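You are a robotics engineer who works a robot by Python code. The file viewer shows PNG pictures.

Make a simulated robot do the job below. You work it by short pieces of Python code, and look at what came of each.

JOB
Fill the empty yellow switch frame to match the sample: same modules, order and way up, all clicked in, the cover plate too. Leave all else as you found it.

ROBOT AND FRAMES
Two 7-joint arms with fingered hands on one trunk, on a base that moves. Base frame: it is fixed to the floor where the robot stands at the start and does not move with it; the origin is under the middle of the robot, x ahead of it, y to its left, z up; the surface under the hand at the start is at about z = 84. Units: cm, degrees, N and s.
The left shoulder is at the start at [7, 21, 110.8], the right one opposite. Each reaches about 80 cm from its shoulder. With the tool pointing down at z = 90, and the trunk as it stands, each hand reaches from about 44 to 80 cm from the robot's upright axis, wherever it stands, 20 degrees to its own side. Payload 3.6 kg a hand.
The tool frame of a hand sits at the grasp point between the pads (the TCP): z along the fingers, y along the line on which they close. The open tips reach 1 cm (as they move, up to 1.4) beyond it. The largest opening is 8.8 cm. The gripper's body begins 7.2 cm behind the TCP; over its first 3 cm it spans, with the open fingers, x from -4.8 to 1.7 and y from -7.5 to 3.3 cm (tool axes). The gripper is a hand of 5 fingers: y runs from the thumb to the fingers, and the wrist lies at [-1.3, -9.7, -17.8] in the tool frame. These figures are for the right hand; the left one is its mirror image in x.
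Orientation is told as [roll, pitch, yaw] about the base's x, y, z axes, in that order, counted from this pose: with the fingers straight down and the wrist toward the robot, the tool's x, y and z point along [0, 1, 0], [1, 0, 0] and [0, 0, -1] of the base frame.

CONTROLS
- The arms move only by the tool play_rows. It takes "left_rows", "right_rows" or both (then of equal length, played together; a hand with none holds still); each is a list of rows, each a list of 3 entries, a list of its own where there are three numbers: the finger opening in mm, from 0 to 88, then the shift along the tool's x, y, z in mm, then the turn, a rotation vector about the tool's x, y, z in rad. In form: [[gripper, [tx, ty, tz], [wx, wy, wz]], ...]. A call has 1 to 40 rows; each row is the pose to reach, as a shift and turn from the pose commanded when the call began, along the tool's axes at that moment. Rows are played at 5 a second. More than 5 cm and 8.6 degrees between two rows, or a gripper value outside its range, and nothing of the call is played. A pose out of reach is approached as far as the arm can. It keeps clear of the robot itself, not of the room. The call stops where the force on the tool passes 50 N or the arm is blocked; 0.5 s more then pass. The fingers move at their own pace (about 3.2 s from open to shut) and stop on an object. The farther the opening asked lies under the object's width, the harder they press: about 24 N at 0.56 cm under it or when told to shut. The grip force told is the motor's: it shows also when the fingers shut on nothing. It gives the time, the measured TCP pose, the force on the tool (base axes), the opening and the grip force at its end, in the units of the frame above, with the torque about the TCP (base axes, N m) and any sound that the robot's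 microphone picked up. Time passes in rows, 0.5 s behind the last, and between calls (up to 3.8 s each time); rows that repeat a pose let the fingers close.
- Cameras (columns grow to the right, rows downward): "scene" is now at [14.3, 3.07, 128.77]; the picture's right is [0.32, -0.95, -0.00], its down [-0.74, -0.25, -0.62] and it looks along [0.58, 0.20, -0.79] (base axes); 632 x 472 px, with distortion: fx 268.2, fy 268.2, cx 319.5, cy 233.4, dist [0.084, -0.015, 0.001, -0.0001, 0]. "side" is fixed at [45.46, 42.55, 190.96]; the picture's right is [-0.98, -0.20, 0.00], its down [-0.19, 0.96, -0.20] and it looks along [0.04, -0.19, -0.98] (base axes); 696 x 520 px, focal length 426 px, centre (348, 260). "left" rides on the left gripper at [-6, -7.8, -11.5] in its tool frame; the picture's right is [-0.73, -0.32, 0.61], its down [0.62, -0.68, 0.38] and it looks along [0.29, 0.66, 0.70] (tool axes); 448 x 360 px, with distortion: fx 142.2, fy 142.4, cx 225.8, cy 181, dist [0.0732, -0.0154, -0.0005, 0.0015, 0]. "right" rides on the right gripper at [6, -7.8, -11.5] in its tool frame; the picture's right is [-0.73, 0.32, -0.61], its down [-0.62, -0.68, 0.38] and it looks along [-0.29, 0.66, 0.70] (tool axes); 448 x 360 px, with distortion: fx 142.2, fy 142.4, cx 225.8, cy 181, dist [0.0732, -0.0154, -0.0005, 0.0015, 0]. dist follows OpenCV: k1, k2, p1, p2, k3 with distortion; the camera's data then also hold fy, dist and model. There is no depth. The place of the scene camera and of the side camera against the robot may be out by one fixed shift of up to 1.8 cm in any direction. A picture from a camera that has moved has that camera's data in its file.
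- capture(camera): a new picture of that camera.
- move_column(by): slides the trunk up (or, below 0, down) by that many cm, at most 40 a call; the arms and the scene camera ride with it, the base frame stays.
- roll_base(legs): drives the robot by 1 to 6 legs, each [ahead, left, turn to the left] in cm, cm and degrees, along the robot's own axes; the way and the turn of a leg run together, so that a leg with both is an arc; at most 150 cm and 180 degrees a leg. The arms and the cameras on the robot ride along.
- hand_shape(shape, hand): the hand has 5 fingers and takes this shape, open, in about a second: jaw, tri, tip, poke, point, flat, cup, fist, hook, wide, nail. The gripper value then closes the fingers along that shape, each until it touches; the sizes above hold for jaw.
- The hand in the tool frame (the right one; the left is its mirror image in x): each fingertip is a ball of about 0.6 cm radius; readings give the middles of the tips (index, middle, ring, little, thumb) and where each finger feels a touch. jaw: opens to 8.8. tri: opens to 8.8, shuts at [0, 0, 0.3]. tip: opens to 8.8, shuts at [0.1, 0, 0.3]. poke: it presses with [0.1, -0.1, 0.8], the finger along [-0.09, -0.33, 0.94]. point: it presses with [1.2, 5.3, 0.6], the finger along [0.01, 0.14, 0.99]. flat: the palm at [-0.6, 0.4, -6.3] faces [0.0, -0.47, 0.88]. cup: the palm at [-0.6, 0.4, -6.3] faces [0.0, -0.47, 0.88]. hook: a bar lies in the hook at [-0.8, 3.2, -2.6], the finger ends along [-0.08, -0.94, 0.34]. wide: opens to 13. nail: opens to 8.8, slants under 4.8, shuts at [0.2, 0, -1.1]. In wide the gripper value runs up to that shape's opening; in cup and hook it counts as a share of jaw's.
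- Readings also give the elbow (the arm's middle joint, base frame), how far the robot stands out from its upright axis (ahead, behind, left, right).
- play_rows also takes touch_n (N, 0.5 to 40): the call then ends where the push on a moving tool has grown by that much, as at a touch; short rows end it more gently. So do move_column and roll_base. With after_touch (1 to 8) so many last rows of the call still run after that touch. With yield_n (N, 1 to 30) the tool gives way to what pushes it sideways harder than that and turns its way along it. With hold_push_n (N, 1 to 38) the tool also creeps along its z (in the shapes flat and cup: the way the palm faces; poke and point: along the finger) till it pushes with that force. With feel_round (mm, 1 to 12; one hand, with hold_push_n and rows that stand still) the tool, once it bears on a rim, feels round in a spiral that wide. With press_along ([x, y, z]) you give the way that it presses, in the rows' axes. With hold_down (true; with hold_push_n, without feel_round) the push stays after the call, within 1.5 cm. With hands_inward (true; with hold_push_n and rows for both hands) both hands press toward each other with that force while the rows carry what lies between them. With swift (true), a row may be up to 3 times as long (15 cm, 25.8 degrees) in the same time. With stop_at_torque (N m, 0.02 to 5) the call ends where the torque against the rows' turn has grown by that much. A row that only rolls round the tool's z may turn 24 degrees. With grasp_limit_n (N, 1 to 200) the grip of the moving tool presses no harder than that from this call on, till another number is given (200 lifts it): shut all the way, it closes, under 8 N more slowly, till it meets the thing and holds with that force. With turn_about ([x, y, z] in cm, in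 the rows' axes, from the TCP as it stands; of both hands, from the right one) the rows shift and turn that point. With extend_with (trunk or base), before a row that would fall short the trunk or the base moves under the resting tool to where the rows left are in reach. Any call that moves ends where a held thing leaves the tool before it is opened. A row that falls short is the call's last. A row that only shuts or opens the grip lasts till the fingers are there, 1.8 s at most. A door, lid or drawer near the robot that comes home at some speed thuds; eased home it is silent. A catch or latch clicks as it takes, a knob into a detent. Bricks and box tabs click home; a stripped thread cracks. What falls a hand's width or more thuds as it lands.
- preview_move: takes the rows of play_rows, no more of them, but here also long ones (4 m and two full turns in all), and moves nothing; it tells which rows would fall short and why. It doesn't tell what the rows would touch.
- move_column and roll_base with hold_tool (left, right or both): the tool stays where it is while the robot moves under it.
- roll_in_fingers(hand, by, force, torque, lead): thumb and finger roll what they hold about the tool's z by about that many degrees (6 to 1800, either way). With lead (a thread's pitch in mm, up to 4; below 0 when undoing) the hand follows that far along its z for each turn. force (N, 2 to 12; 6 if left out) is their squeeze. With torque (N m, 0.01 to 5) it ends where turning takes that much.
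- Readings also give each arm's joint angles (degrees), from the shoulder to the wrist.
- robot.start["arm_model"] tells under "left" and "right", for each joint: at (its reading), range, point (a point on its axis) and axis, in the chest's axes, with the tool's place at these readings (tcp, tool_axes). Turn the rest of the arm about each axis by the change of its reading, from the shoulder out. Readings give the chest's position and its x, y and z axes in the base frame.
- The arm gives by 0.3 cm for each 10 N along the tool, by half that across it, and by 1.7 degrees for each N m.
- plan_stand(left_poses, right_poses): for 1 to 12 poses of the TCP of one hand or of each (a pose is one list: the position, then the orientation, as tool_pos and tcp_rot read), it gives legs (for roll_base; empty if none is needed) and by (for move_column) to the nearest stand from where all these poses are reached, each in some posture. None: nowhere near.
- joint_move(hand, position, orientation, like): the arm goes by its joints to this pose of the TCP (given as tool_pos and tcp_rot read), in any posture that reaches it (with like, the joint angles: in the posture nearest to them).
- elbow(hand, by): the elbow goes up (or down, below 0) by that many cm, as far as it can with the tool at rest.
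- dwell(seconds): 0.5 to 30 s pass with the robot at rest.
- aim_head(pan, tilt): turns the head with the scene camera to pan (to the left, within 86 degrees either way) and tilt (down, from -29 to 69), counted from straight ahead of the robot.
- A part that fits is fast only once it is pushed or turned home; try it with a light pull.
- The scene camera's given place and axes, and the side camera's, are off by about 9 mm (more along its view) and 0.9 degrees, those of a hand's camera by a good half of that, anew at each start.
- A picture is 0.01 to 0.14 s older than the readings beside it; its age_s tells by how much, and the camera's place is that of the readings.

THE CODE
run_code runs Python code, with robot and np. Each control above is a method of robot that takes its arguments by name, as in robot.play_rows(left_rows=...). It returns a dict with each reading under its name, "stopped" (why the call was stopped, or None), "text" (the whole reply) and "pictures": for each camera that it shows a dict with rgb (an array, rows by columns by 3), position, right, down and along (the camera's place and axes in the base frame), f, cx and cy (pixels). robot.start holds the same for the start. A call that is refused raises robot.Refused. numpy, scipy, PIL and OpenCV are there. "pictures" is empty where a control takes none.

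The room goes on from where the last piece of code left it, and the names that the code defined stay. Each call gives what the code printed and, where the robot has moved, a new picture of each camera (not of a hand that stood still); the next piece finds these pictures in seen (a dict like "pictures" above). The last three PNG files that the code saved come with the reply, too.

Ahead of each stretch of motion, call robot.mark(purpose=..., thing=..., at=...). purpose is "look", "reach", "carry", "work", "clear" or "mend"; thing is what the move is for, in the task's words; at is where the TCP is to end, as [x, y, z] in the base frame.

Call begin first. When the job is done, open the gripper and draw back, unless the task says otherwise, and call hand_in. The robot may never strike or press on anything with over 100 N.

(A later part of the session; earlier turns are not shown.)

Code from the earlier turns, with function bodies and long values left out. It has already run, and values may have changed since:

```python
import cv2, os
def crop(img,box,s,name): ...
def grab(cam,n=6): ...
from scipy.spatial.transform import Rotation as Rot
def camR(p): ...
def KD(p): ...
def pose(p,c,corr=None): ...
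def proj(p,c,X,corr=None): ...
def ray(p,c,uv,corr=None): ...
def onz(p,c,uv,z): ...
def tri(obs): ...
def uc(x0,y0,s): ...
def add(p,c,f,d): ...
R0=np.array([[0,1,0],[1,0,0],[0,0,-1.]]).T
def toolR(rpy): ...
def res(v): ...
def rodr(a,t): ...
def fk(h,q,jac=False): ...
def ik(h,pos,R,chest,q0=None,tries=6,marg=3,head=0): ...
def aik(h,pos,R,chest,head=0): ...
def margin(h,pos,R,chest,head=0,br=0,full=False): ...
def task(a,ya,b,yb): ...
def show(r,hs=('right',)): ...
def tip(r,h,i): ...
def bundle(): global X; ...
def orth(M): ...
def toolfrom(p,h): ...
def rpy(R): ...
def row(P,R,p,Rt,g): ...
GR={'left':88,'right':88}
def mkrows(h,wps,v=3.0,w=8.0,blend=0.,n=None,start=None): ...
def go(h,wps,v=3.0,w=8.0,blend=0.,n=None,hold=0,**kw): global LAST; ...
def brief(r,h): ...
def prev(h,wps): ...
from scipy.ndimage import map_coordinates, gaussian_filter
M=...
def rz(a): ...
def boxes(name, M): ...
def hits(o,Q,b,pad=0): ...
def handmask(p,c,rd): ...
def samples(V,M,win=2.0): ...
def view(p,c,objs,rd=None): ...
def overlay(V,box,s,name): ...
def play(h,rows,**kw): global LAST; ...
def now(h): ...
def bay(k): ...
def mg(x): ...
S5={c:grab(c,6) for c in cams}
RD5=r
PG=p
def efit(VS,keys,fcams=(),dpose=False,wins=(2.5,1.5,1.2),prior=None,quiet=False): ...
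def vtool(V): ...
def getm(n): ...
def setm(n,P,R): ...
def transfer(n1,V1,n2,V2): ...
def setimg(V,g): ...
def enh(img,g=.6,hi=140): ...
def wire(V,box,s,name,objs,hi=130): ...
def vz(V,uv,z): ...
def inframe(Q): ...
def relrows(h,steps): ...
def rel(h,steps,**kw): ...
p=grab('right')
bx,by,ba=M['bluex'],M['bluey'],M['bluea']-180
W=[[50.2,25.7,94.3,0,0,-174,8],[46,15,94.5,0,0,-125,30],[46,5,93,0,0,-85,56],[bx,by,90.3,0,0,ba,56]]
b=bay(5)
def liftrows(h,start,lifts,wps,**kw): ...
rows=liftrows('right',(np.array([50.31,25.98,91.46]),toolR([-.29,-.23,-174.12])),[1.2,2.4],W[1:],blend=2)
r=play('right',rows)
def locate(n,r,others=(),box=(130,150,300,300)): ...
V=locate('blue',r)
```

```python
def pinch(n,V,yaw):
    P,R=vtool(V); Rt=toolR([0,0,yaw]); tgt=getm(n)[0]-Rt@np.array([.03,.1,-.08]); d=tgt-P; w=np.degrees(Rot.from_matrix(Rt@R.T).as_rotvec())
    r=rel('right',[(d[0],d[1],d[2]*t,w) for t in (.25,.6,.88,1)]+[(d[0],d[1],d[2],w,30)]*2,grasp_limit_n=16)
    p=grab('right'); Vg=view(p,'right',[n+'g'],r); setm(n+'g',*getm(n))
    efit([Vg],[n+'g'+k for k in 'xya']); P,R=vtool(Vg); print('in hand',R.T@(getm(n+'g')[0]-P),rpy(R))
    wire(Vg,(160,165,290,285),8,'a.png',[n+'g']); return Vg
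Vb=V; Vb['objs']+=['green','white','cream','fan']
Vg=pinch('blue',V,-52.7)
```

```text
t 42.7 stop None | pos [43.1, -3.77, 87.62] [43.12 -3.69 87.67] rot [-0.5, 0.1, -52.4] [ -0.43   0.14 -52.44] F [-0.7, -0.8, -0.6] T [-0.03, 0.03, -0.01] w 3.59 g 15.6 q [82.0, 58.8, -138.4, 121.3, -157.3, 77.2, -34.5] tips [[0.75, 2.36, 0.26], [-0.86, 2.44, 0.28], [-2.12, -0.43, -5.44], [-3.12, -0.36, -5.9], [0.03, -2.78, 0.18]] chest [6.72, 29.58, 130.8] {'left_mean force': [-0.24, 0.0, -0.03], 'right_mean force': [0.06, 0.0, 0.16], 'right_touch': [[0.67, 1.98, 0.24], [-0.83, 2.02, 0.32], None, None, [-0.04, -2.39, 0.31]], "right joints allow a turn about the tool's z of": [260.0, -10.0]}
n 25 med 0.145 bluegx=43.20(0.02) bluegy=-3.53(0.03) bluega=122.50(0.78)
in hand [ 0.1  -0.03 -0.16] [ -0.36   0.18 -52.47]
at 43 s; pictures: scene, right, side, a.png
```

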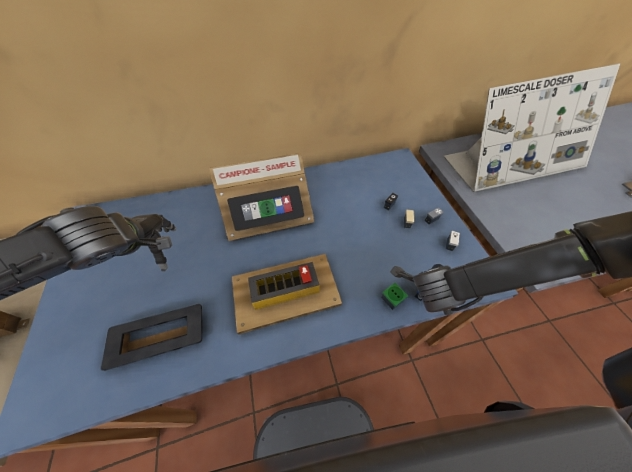

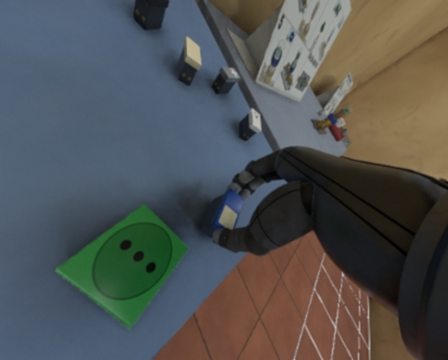

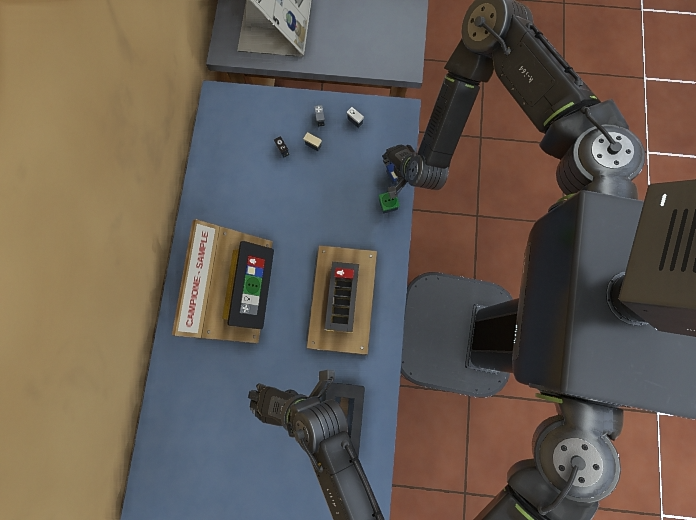

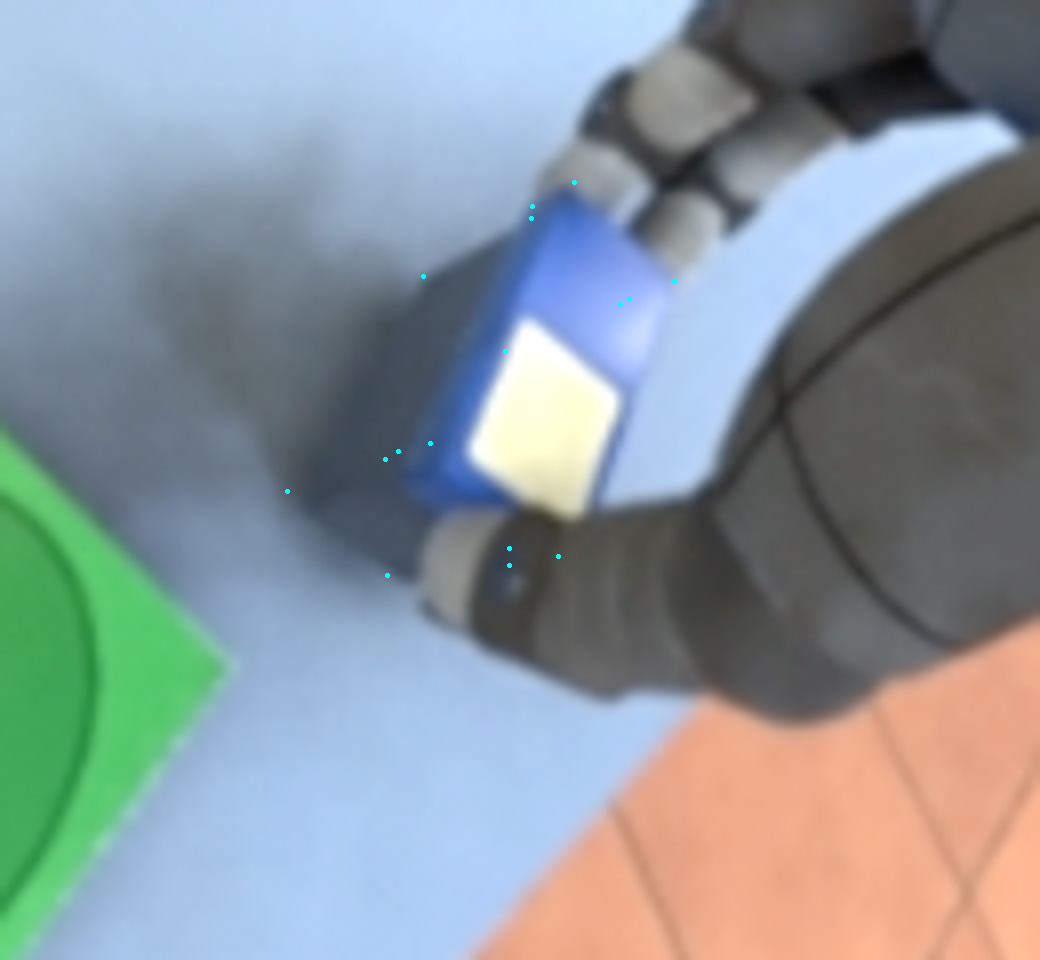

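```python
b=bay(5)
W=[[43.3,-3.7,90,0,0,-53,30],[47,2,93.8,0,0,-70,30],[46.5,15,96,0,0,-120,30],[b[0]-.1,b[1]+.15,95.7,0,0,-174.4,30]]
rows=mkrows('right',W,blend=2.5); t=robot.preview_move(right_rows=rows)['text']; print(len(rows),t)
if t.startswith('every'):
    robot.mark(purpose='carry',thing='blue pilot-light module',at=[b[0],b[1],91.9])
    r=play('right',rows); PH=grab('right',8)
    crop(enh(PH['rgb'],.8,110),(160,175,290,305),8,'a.png')
```

```text
19 every row is in reach
right fingertips at the last pose, as now bent (base frame): [[47.8, 27.2, 95.6], [47.7, 28.7, 95.6], [50.3, 30.2, 101.4], [50.2, 31.2, 101.8], [52.9, 28.4, 95.7]]
t 47.1 stop None | pos [50.11, 28.31, 95.84] [50.17 28.43 95.86] rot [0.1, 0.2, -174.5] [   0.1     0.25 -174.46] F [0.2, 0.8, -0.5] T [0.0, 0.0, 0.0] w 3.59 g 16.4 q [91.6, -0.6, -130.7, 65.0, -39.6, 80.2, 41.1] tips [[0.73, 2.34, 0.38], [-0.86, 2.44, 0.28], [-2.12, -0.43, -5.44], [-3.12, -0.36, -5.9], [-0.1, -2.83, 0.19]] chest [6.59, 29.71, 130.78] {'right_touch': [[0.63, 2.0, 0.34], [-0.77, 2.03, 0.32], None, None, [-0.07, -2.39, 0.24]], "right joints allow a turn about the tool's z of": [110.0, -250.0]}
at 47 s; pictures: scene, right, side, a.png
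```

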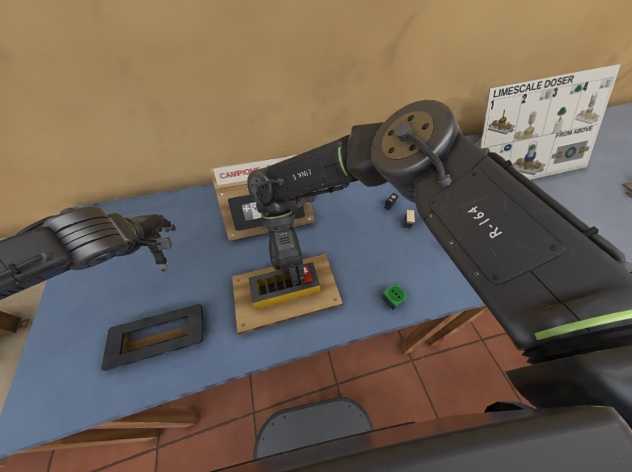

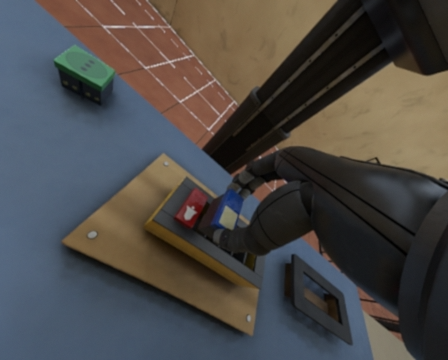

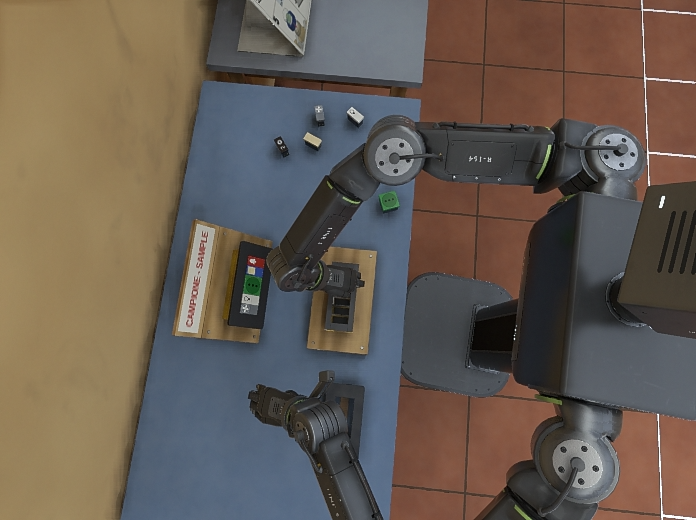

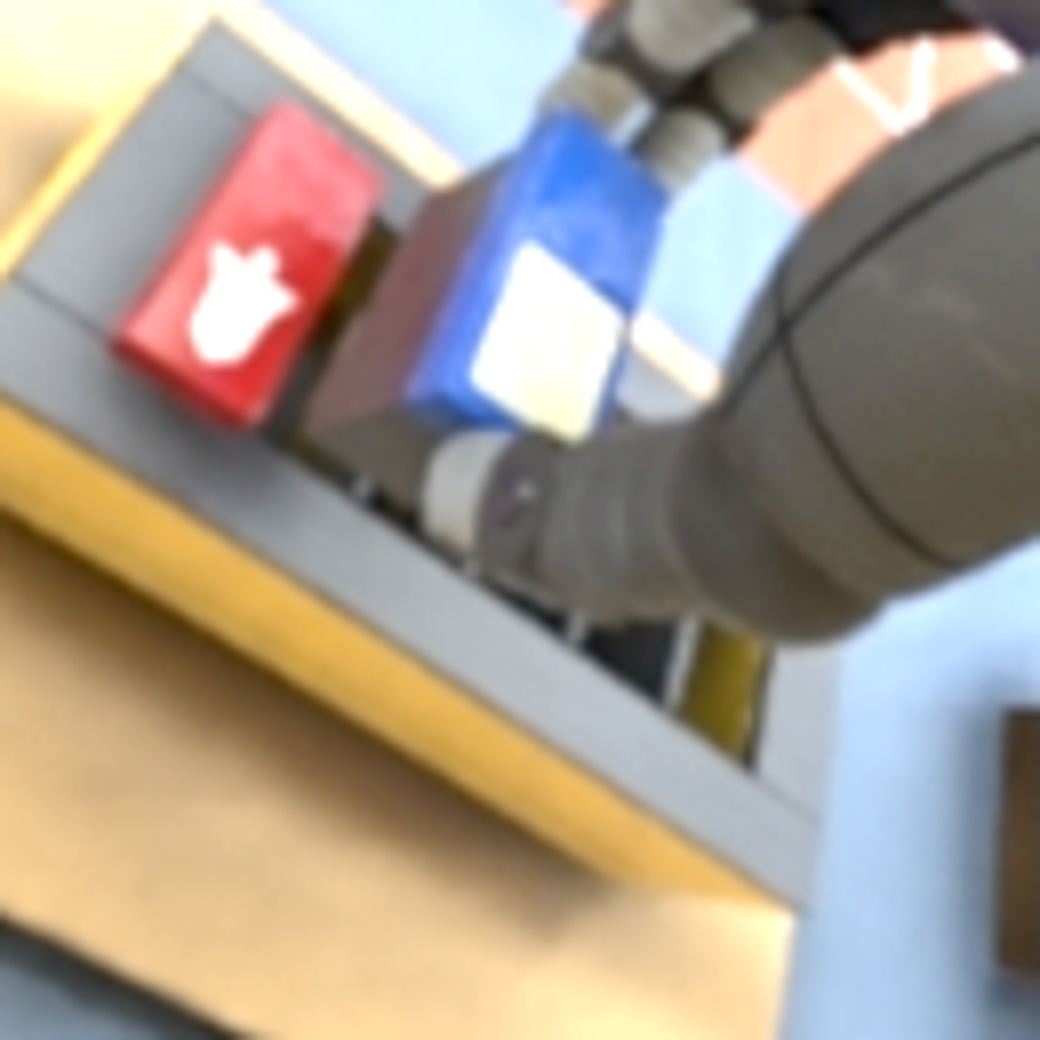

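```python
def handmask2(p,c,rd):
    m=np.zeros(p['rgb'].shape[:2],np.uint8)
    P,R=toolfrom(p,c); t=proj(p,c,P+np.array(rd[c+'_fingertips'])@R.T).round().astype(int)
    cv2.fillPoly(m,[np.array([(250,156),(285,143),(470,180),(470,360),(400,360),(315,245),(255,262),(248,215),(275,180)])],1)
    cv2.line(m,(int(t[4][0])+2,int(t[4][1])+2),(262,241),1,19); return m
def heldview(p,n,rd): V=view(p,'right',[n]); V['mask']=handmask2(p,'right',rd); V['img']=gaussian_filter(p['rgb']*1.7,(.5,.5,0)); return V
def inhand(p,n,rd,z,flip,xy=(0,0)):
    V=heldview(p,n+'t',rd); P,R=vtool(V); setm(n+'t',P+R@np.r_[xy,z],R@R0.T@rz(180*flip))
    efit([V],[n+'t'+k for k in 'xya'],wins=(2,1.5,1.2)); Pm,Rm=getm(n+'t'); o=R.T@(Pm-P); da=(M[n+'ta']-rpy(R)[2]+90)%180-90; print(n,'in hand',o,round(da,2)); return o,da,V
inhand(PG,'red',RD5,-.06,1,(.1,.15)); inhand(S5['right'],'red',RD5,-.06,1,(.1,.15))
Vg['objs']=['green','white','cream','fan']; efit([Vg],[],(),True); zb=vtool(Vg)[0][2]-M['mz']; print(zb,rpy(vtool(Vg)[1]))
inhand(Vg['p'],'blue',r,zb,1); o,da,Vt=inhand(PH,'blue',r,zb,1)
Vh2=view(PH,'right',['frame','redi','green','plate'],r); cv2.fillPoly(Vh2['mask'],[np.array([(194,229),(211,196),(232,185),(248,200),(238,235),(212,242)])],1)
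M['rediz']=91.5; efit([Vh2],['rediz'],(),True); P,R=vtool(Vh2); print(P,rpy(R),'module',P+R@o,'bay',bay(5))
overlay(Vt,(160,175,290,305),8,'a.png'); overlay(Vh2,(50,140,300,345),4,'b.png')
```

```text
n 64 med 0.109 redtx=59.05(0.01) redty=14.23(0.01) redta=175.50(0.37)
red in hand [ 0.13  0.16 -0.06] -0.61
n 58 med 0.264 redtx=50.29(0.01) redty=25.67(0.01) redta=5.05(0.45)
red in hand [ 0.09  0.19 -0.06] -0.45
n 179 med 0.203 
right [-0.09  0.03  0.08  0.25  0.05 -0.07]
-0.250154218252149 [ -0.36  -0.02 -52.29]
n 49 med 0.145 bluetx=43.12(0.01) bluety=-3.47(0.01) blueta=126.52(0.46)
blue in hand [ 0.07 -0.13 -0.25] -1.01
n 62 med 0.172 bluetx=50.35(0.01) bluety=28.51(0.01) blueta=4.83(0.38)
blue in hand [ 0.05 -0.12 -0.25] -0.76
n 282 med 0.134 rediz=91.65(0.04)
right [-0.27 -0.17 -0.05 -0.03 -0.07  0.03]
[50.28 28.22 95.8 ] [   0.17    0.35 -174.43] module [50.4  28.19 96.05] bay [50.14 28.06]
at 47 s; pictures: a.png, b.png
```

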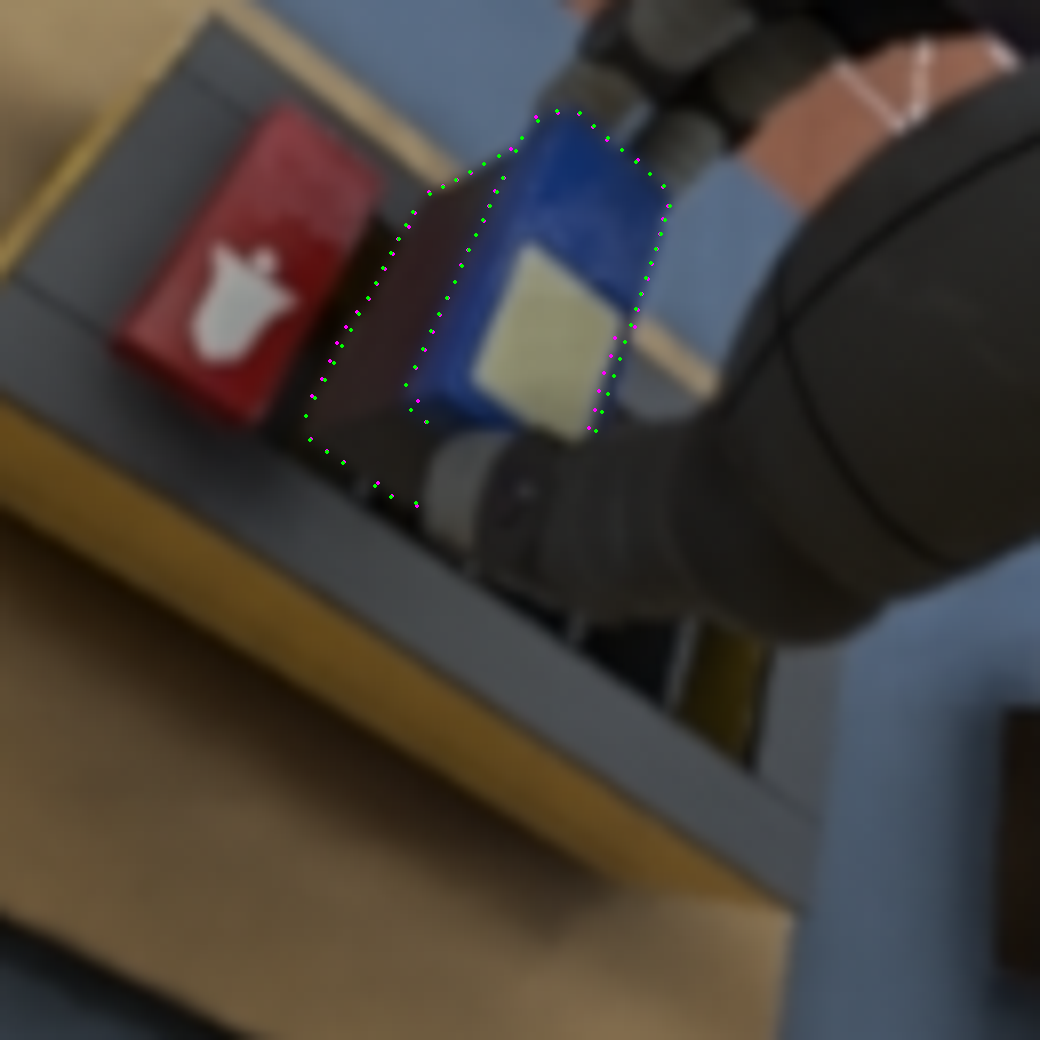

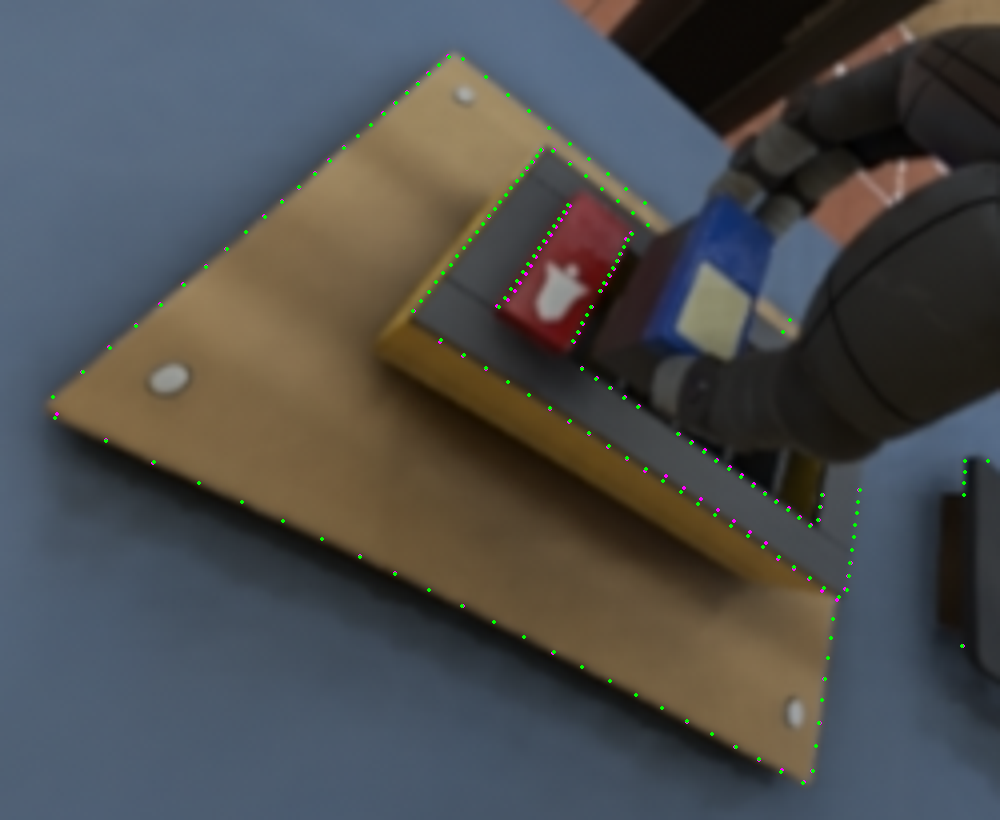

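```python
def snapv(objs,r,box=(130,175,290,305)):
    p=grab('right'); V=view(p,'right',['frame'],r); cv2.fillPoly(V['mask'],[np.array([(194,229),(211,196),(232,185),(248,200),(238,235),(212,242)])],1)
    efit([V],[],(),True,quiet=True); print('tool',vtool(V)[0],rpy(vtool(V)[1])); wire(V,box,7,'a.png',['frame']+objs); return V
r=rel('right',[(-.29,-.09,-z,.4) for z in (.4,.9,1.3,1.6,1.9,2.2,2.6,3.0,3.4,3.8,4.1)],touch_n=7)
V=snapv([],r)
```

```text
t 50.0 stop stopped in row 11 (right hand): the force on the tool changed by as much as was asked; the commanded pose now lies on the row's line, as far along as the tool got | pos [49.85, 28.24, 92.4] [49.89 28.34 92.4 ] rot [-0.2, 0.0, -174.0] [  -0.22    0.08 -174.02] F [-0.7, -0.2, 0.2] T [-0.02, 0.04, 0.0] w 3.45 g 16.2 q [86.4, -1.3, -130.2, 61.1, -42.9, 79.6, 39.7] tips [[0.71, 2.27, 0.36], [-0.81, 2.3, 0.37], [-2.12, -0.43, -5.44], [-3.12, -0.36, -5.9], [-0.08, -2.76, 0.33]] chest [6.73, 29.59, 130.81] {'right_touch': [[0.67, 1.96, 0.32], [-0.66, 1.97, 0.38], None, None, [-0.05, -2.36, 0.22]], "right joints allow a turn about the tool's z of": [110.0, -260.0], 'stopped in row 11 (right hand)': "the force on the tool changed by as much as was asked; the commanded pose now lies on the row's line, as far along as the tool got"}
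n 99 med 0.229 
tool [49.94 28.46 92.26] [   0.17    0.23 -174.04]
at 50 s; pictures: scene, right, side, a.png
```

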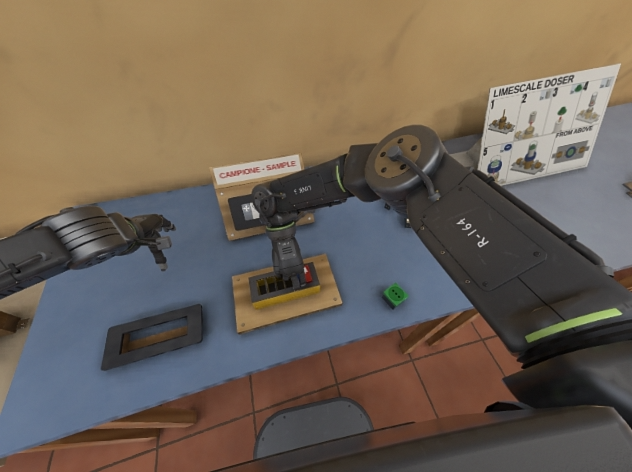

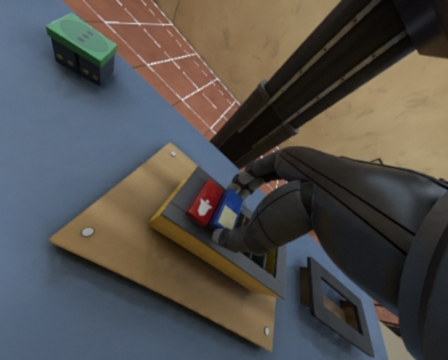

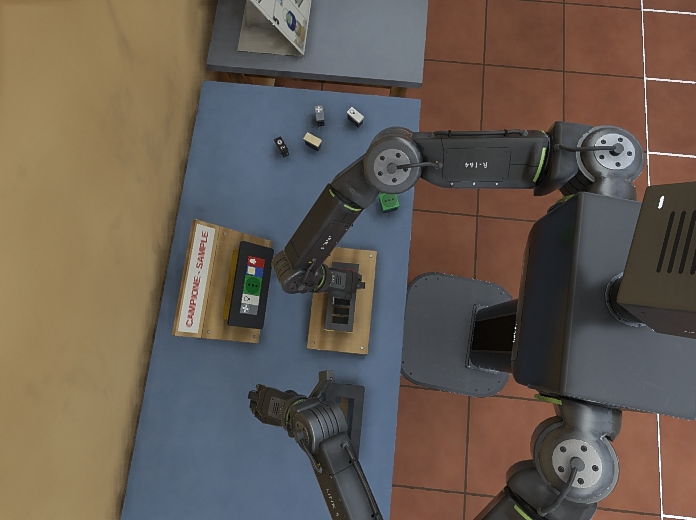

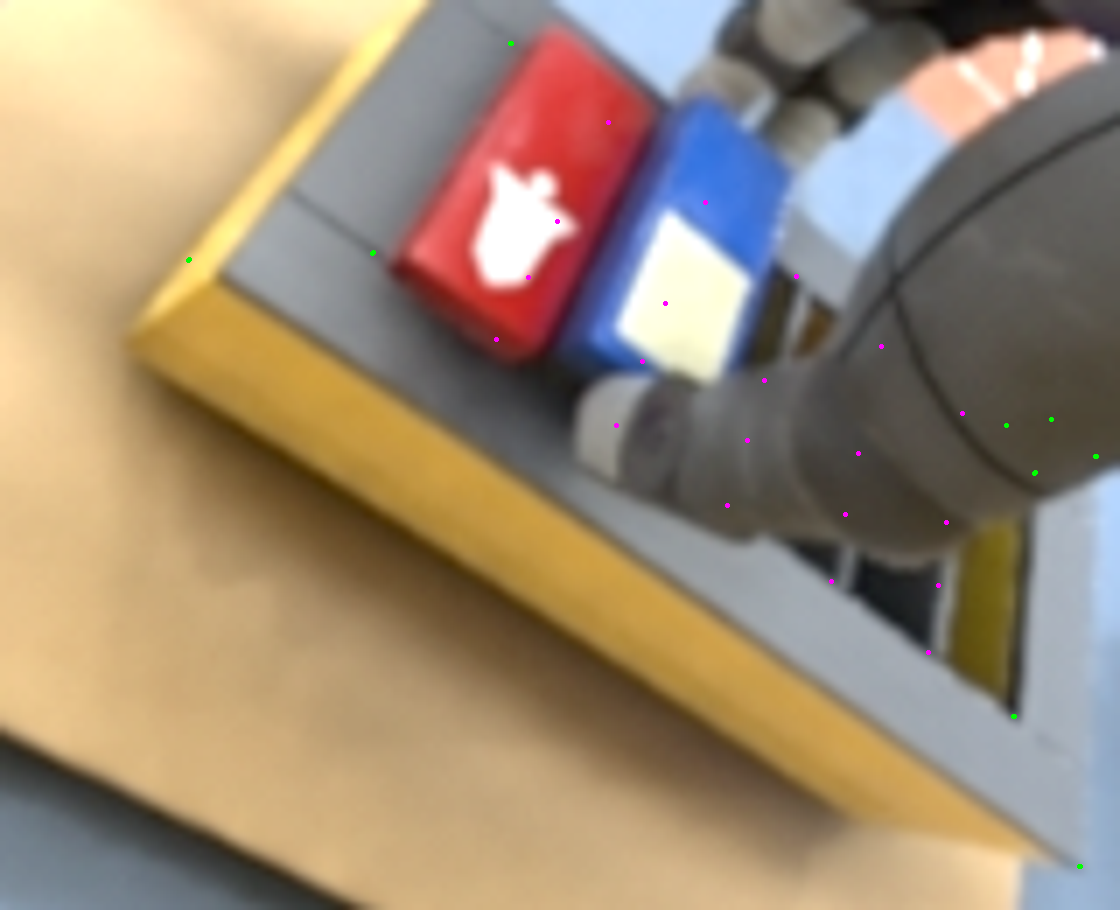

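```python
robot.mark(purpose='work',thing='blue pilot-light module',at=[50.1,28.1,92.4])
r=rel('right',[(0,0,-z) for z in (.3,.55,.8)],touch_n=14)
```

```text
t 51.2 stop None | pos [49.82, 28.12, 91.94] [49.85 28.24 91.98] rot [-0.2, 0.0, -174.0] [  -0.24    0.15 -174.01] F [-1.9, 0.3, 9.8] T [0.0, 0.01, -0.02] w 3.5 g 15.7 q [84.7, -1.0, -128.7, 59.8, -44.9, 80.4, 39.8] tips [[0.71, 2.27, 0.36], [-0.78, 2.26, 0.32], [-2.12, -0.43, -5.44], [-3.12, -0.36, -5.9], [-0.08, -2.76, 0.33]] chest [6.59, 29.63, 130.81] {'right_touch': [[0.69, 2.03, 0.44], [-0.72, 1.99, 0.25], None, None, [-0.02, -2.43, 0.24]], "right joints allow a turn about the tool's z of": [110.0, -260.0]}
at 51 s; pictures: scene, right, side
```

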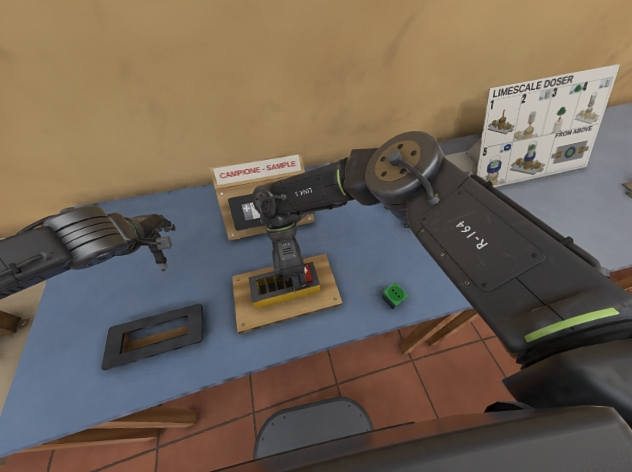

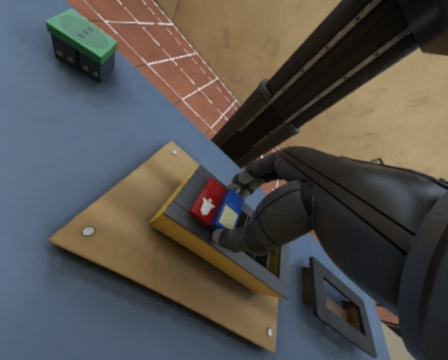

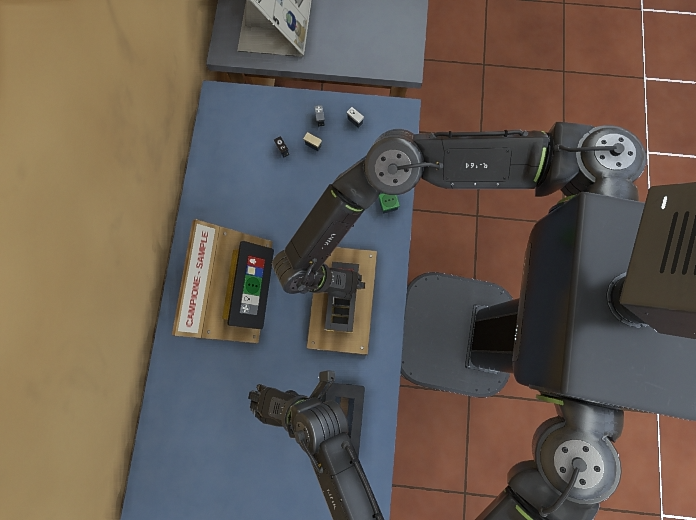

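```python
r=rel('right',[(0,0,.25,0,52),(0,0,.25,0,52),(0,0,.3,0,52),(.1,0,1.1,0,52),(.25,-.1,1.9,0,52),(.25,-.1,1.9,0,0)])
UP=now('right'); dn=UP[0][2]-91.45
r=rel('right',[(0,0,-z) for z in np.linspace(.4,dn,7)],touch_n=32)
p=grab('right'); crop(enh(p['rgb'],.8,130),(130,165,290,305),7,'a.png')
```

```text
t 55.8 stop None | pos [50.19, 27.98, 93.55] [50.17 28.04 93.53] rot [-0.2, 0.0, -174.0] [  -0.18    0.1  -173.99] F [-0.5, 0.1, 0.3] T [-0.01, -0.01, -0.04] w 0.0 g 3.1 q [87.4, -0.6, -129.6, 61.8, -42.9, 80.4, 39.9] tips [[0.63, 0.08, 0.32], [-0.8, 0.19, 0.3], [-2.14, -0.56, -5.25], [-2.97, -0.52, -5.67], [0.0, -0.48, 0.16]] chest [6.83, 29.69, 130.94] {"right joints allow a turn about the tool's z of": [110.0, -260.0]}
t 58.2 stop None | pos [50.09, 28.02, 92.53] [50.15 28.12 92.51] rot [-0.2, 0.5, -174.0] [  -0.17    0.53 -173.98] F [2.4, 0.3, 28.1] T [-0.13, -0.08, 0.03] w 0.0 g 16.2 q [85.1, -0.8, -128.2, 59.6, -45.3, 81.0, 39.9] tips [[0.71, -0.11, 0.14], [-0.66, -0.19, 0.14], [-2.01, -0.42, -5.4], [-3.1, -0.54, -5.92], [0.01, -0.21, 0.12]] chest [6.56, 29.73, 130.86] {'right_touch': [[0.41, 0.05, 0.6], None, None, None, [0.02, -0.22, 0.5]], "right joints allow a turn about the tool's z of": [110.0, -260.0], 'heard': 'snap'}
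at 58 s; pictures: scene, right, side, a.png
```

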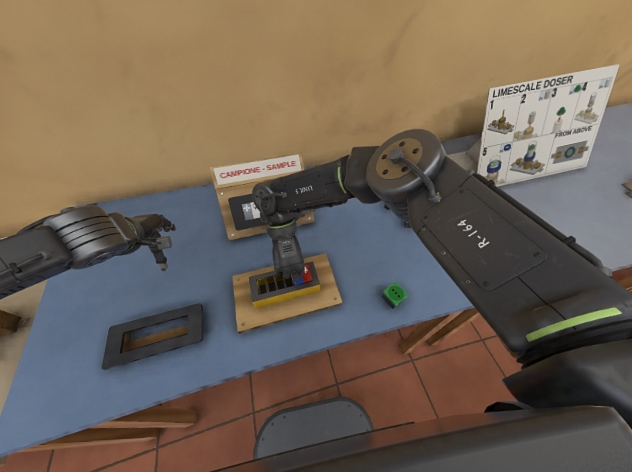

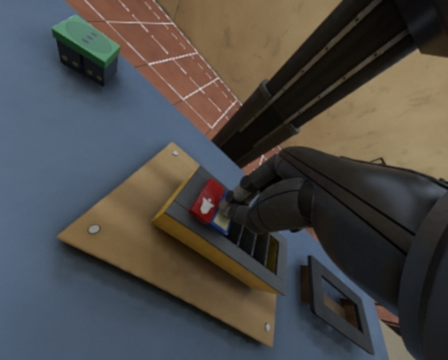

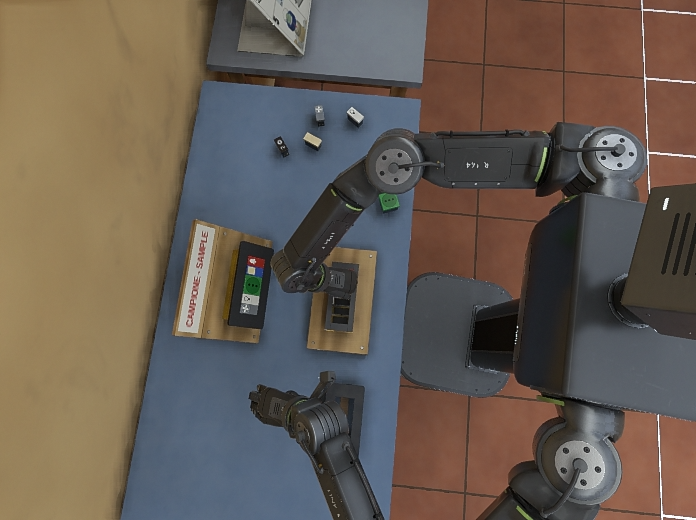

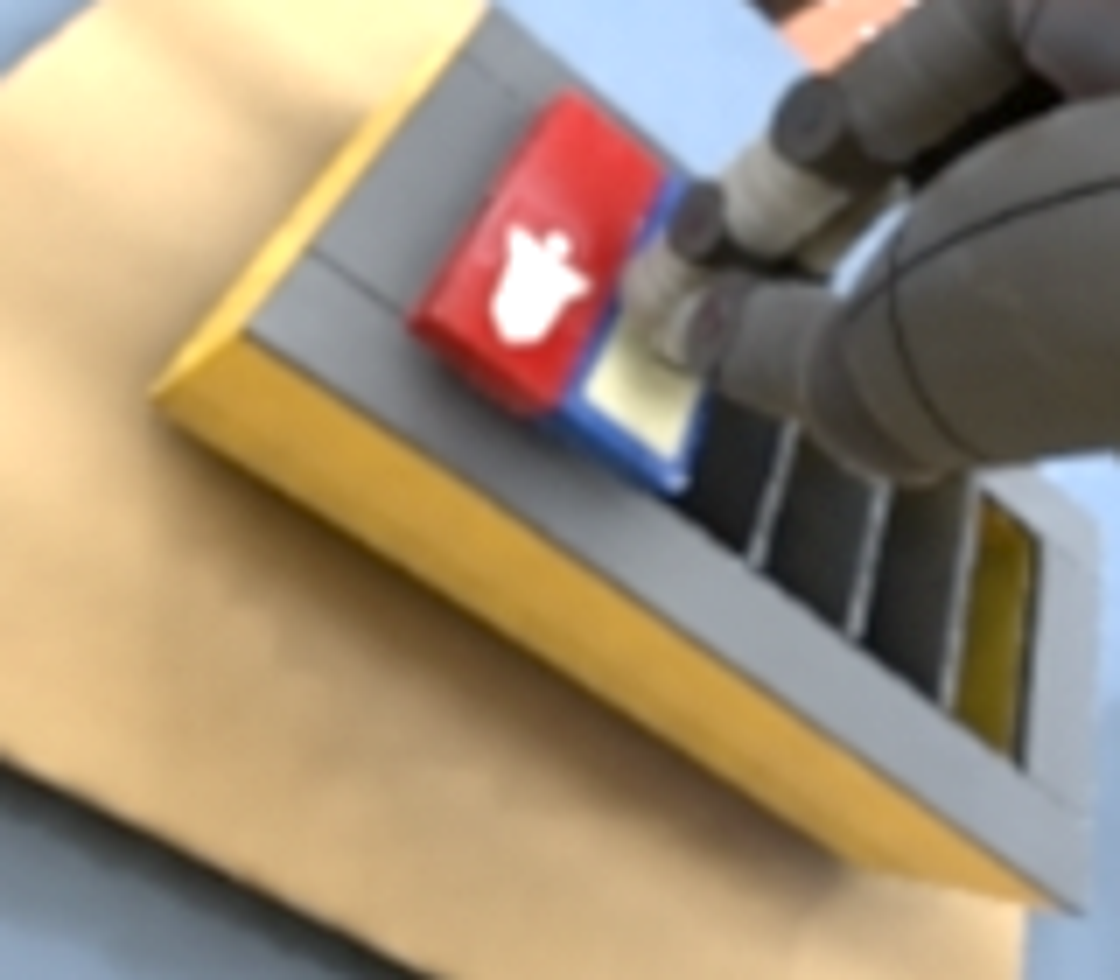

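```python
gx,gy,ga=M['greenx'],M['greeny'],M['greena']-360
rows=liftrows('right',(UP[0]-[0,0,dn],UP[1]),[1.2,2.4],[[47.5,20,93.9,0,0,-167,56],[gx,gy,90.3,0,0,ga,56]],v=2.6,blend=2)
t=robot.preview_move(right_rows=rows)['text']; print(len(rows),t)
if t.startswith('every'):
    robot.mark(purpose='reach',thing='green socket module',at=[gx,gy,87.8])
    r=play('right',rows); V=locate('green',r)
    p=grab('scene'); crop(p['rgb'],(235,245,345,325),10,'b.png')
```

```text
14 every row is in reach
right fingertips at the last pose, as now bent (base frame): [[43.2, 3.8, 90.1], [42.6, 5.0, 90.1], [42.2, 6.4, 95.7], [41.9, 7.4, 96.2], [43.0, 4.5, 90.2]]
t 61.6 stop None | pos [42.69, 4.43, 90.45] [42.69  4.43 90.33] rot [0.2, 0.1, -154.1] [   0.15    0.11 -154.06] F [0.6, -0.1, 0.3] T [-0.01, 0.05, 0.03] w 5.45 g 0.1 q [95.1, 31.4, -143.2, 98.4, -69.1, 70.8, 26.1] tips [[0.71, 3.39, 0.4], [-0.69, 3.34, 0.34], [-2.04, -0.53, -4.66], [-3.09, -0.75, -5.15], [-0.03, -3.38, 0.3]] chest [6.71, 29.67, 130.77] {"right joints allow a turn about the tool's z of": [130.0, -80.0]}
n 61 med 0.292 greenx=42.84(0.01) greeny=4.56(0.01) greena=206.62(0.47)
was [ 42.96   4.47 206.1 ] tool [42.7   4.43 90.2 ] [   0.1     0.12 -154.02]
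at 62 s; pictures: scene, right, side, a.png, b.png
```

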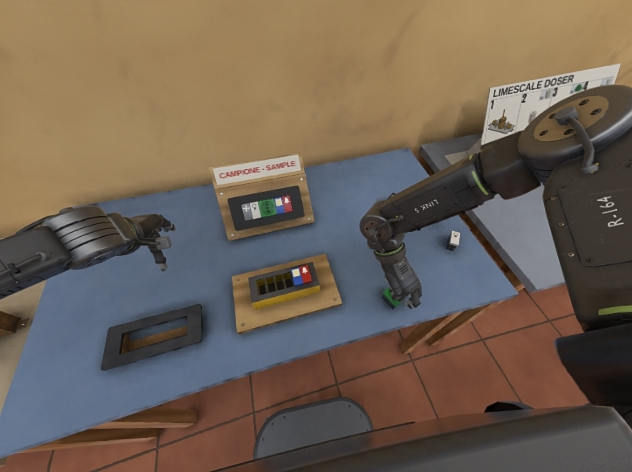

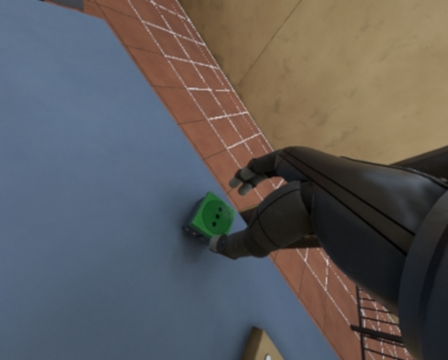

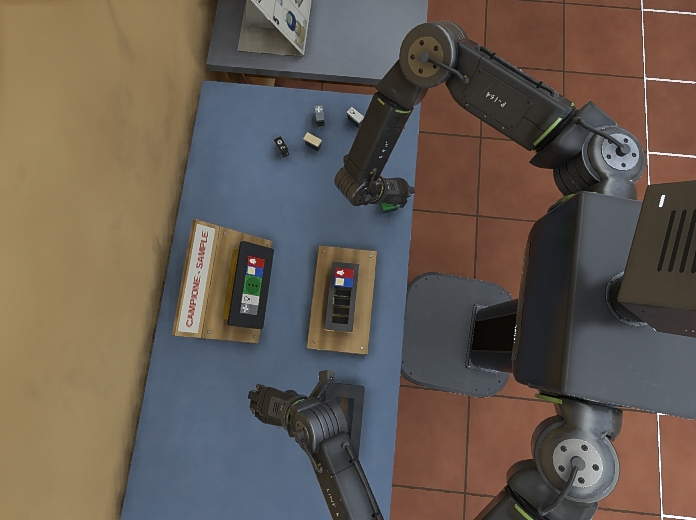

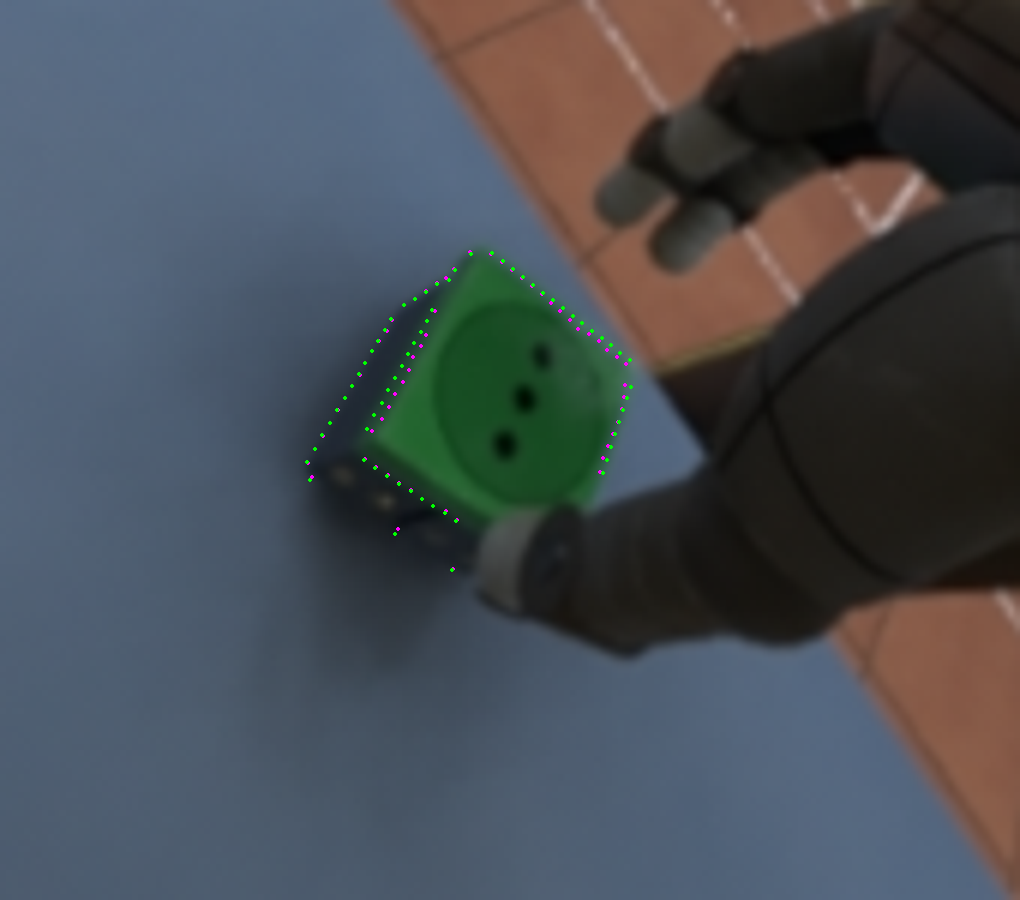

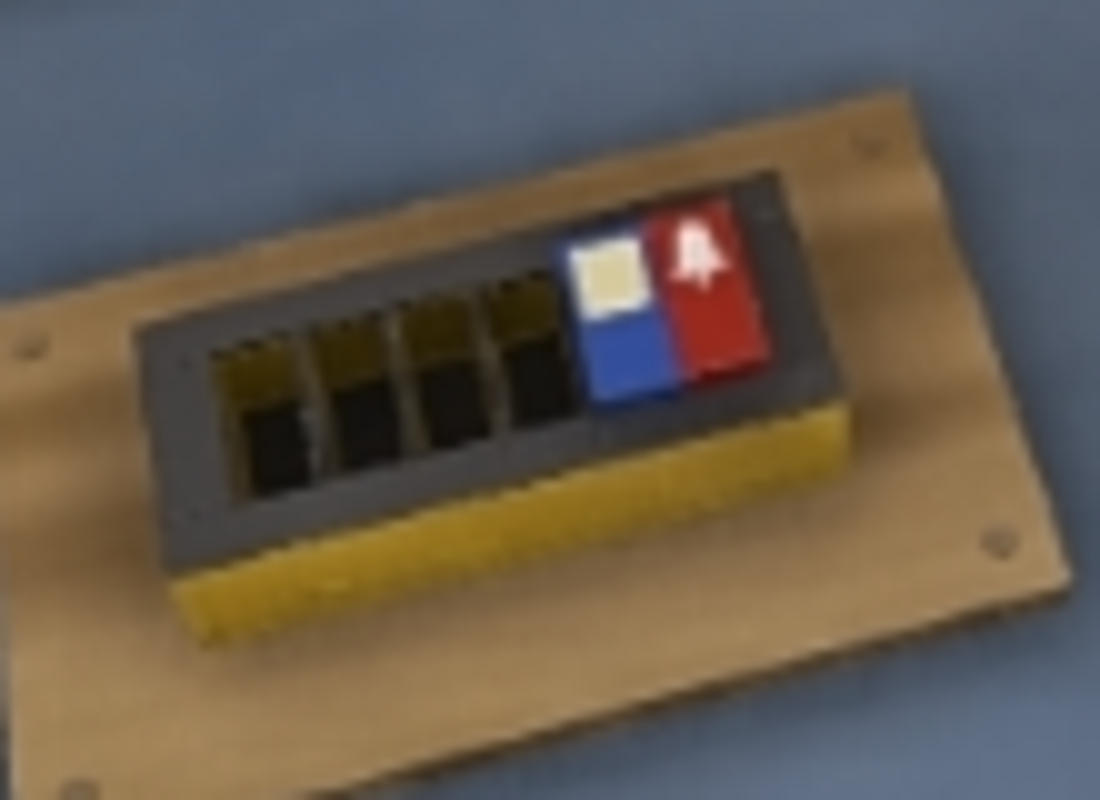

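```python
M.update(greenx=42.96,greeny=4.47,greena=206.2); efit([V],[],(),True); print(vtool(V)[0])
def pinch(n,V,yaw):
    P,R=vtool(V); Rt=toolR([0,0,yaw]); tgt=getm(n)[0]-Rt@np.array([.05,.1,-.12]); d=tgt-P; w=np.degrees(Rot.from_matrix(Rt@R.T).as_rotvec())
    r=rel('right',[(d[0],d[1],d[2]*t,w) for t in (.25,.6,.88,1)]+[(d[0],d[1],d[2],w,30)]*2,grasp_limit_n=16)
    p=grab('right',6); z=now('right')[0][2]-M['mz']; z=(z-.12)/2
    o,da,Vt=inhand(p,n,r,z,0,(.05,.1)); overlay(Vt,(160,165,290,285),8,'a.png'); return o,rpy(now('right')[1])
og,rg=pinch('green',V,-153.6)
```

```text
n 61 med 0.225 
right [-0.05 -0.06 -0.18  0.03 -0.07  0.03]
[42.85  4.34 90.31]
t 64.2 stop None | pos [42.94, 4.54, 87.79] [42.99  4.6  87.81] rot [0.3, -0.1, -153.8] [   0.23   -0.04 -153.69] F [0.5, -0.1, -0.9] T [0.02, 0.0, 0.01] w 3.62 g 15.4 q [90.9, 29.4, -142.9, 94.0, -69.9, 69.4, 24.9] tips [[0.7, 2.56, 0.29], [-0.64, 2.49, 0.3], [-2.06, -0.6, -5.32], [-3.05, -0.59, -5.82], [0.01, -2.59, 0.37]] chest [6.72, 29.65, 130.77] {'left_mean force': [0.06, -0.11, -0.21], 'right_mean force': [0.08, -0.15, 0.01], 'right_touch': [[0.71, 2.21, 0.31], [-0.82, 2.23, 0.29], None, None, [-0.05, -2.24, 0.34]], "right joints allow a turn about the tool's z of": [140.0, -120.0]}
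n 71 med 0.223 greentx=43.02(0.01) greenty=4.67(0.01) greenta=-154.63(0.39)
green in hand [-0.02  0.01 -0.1 ] -1.05
at 64 s; pictures: scene, right, side, a.png
```

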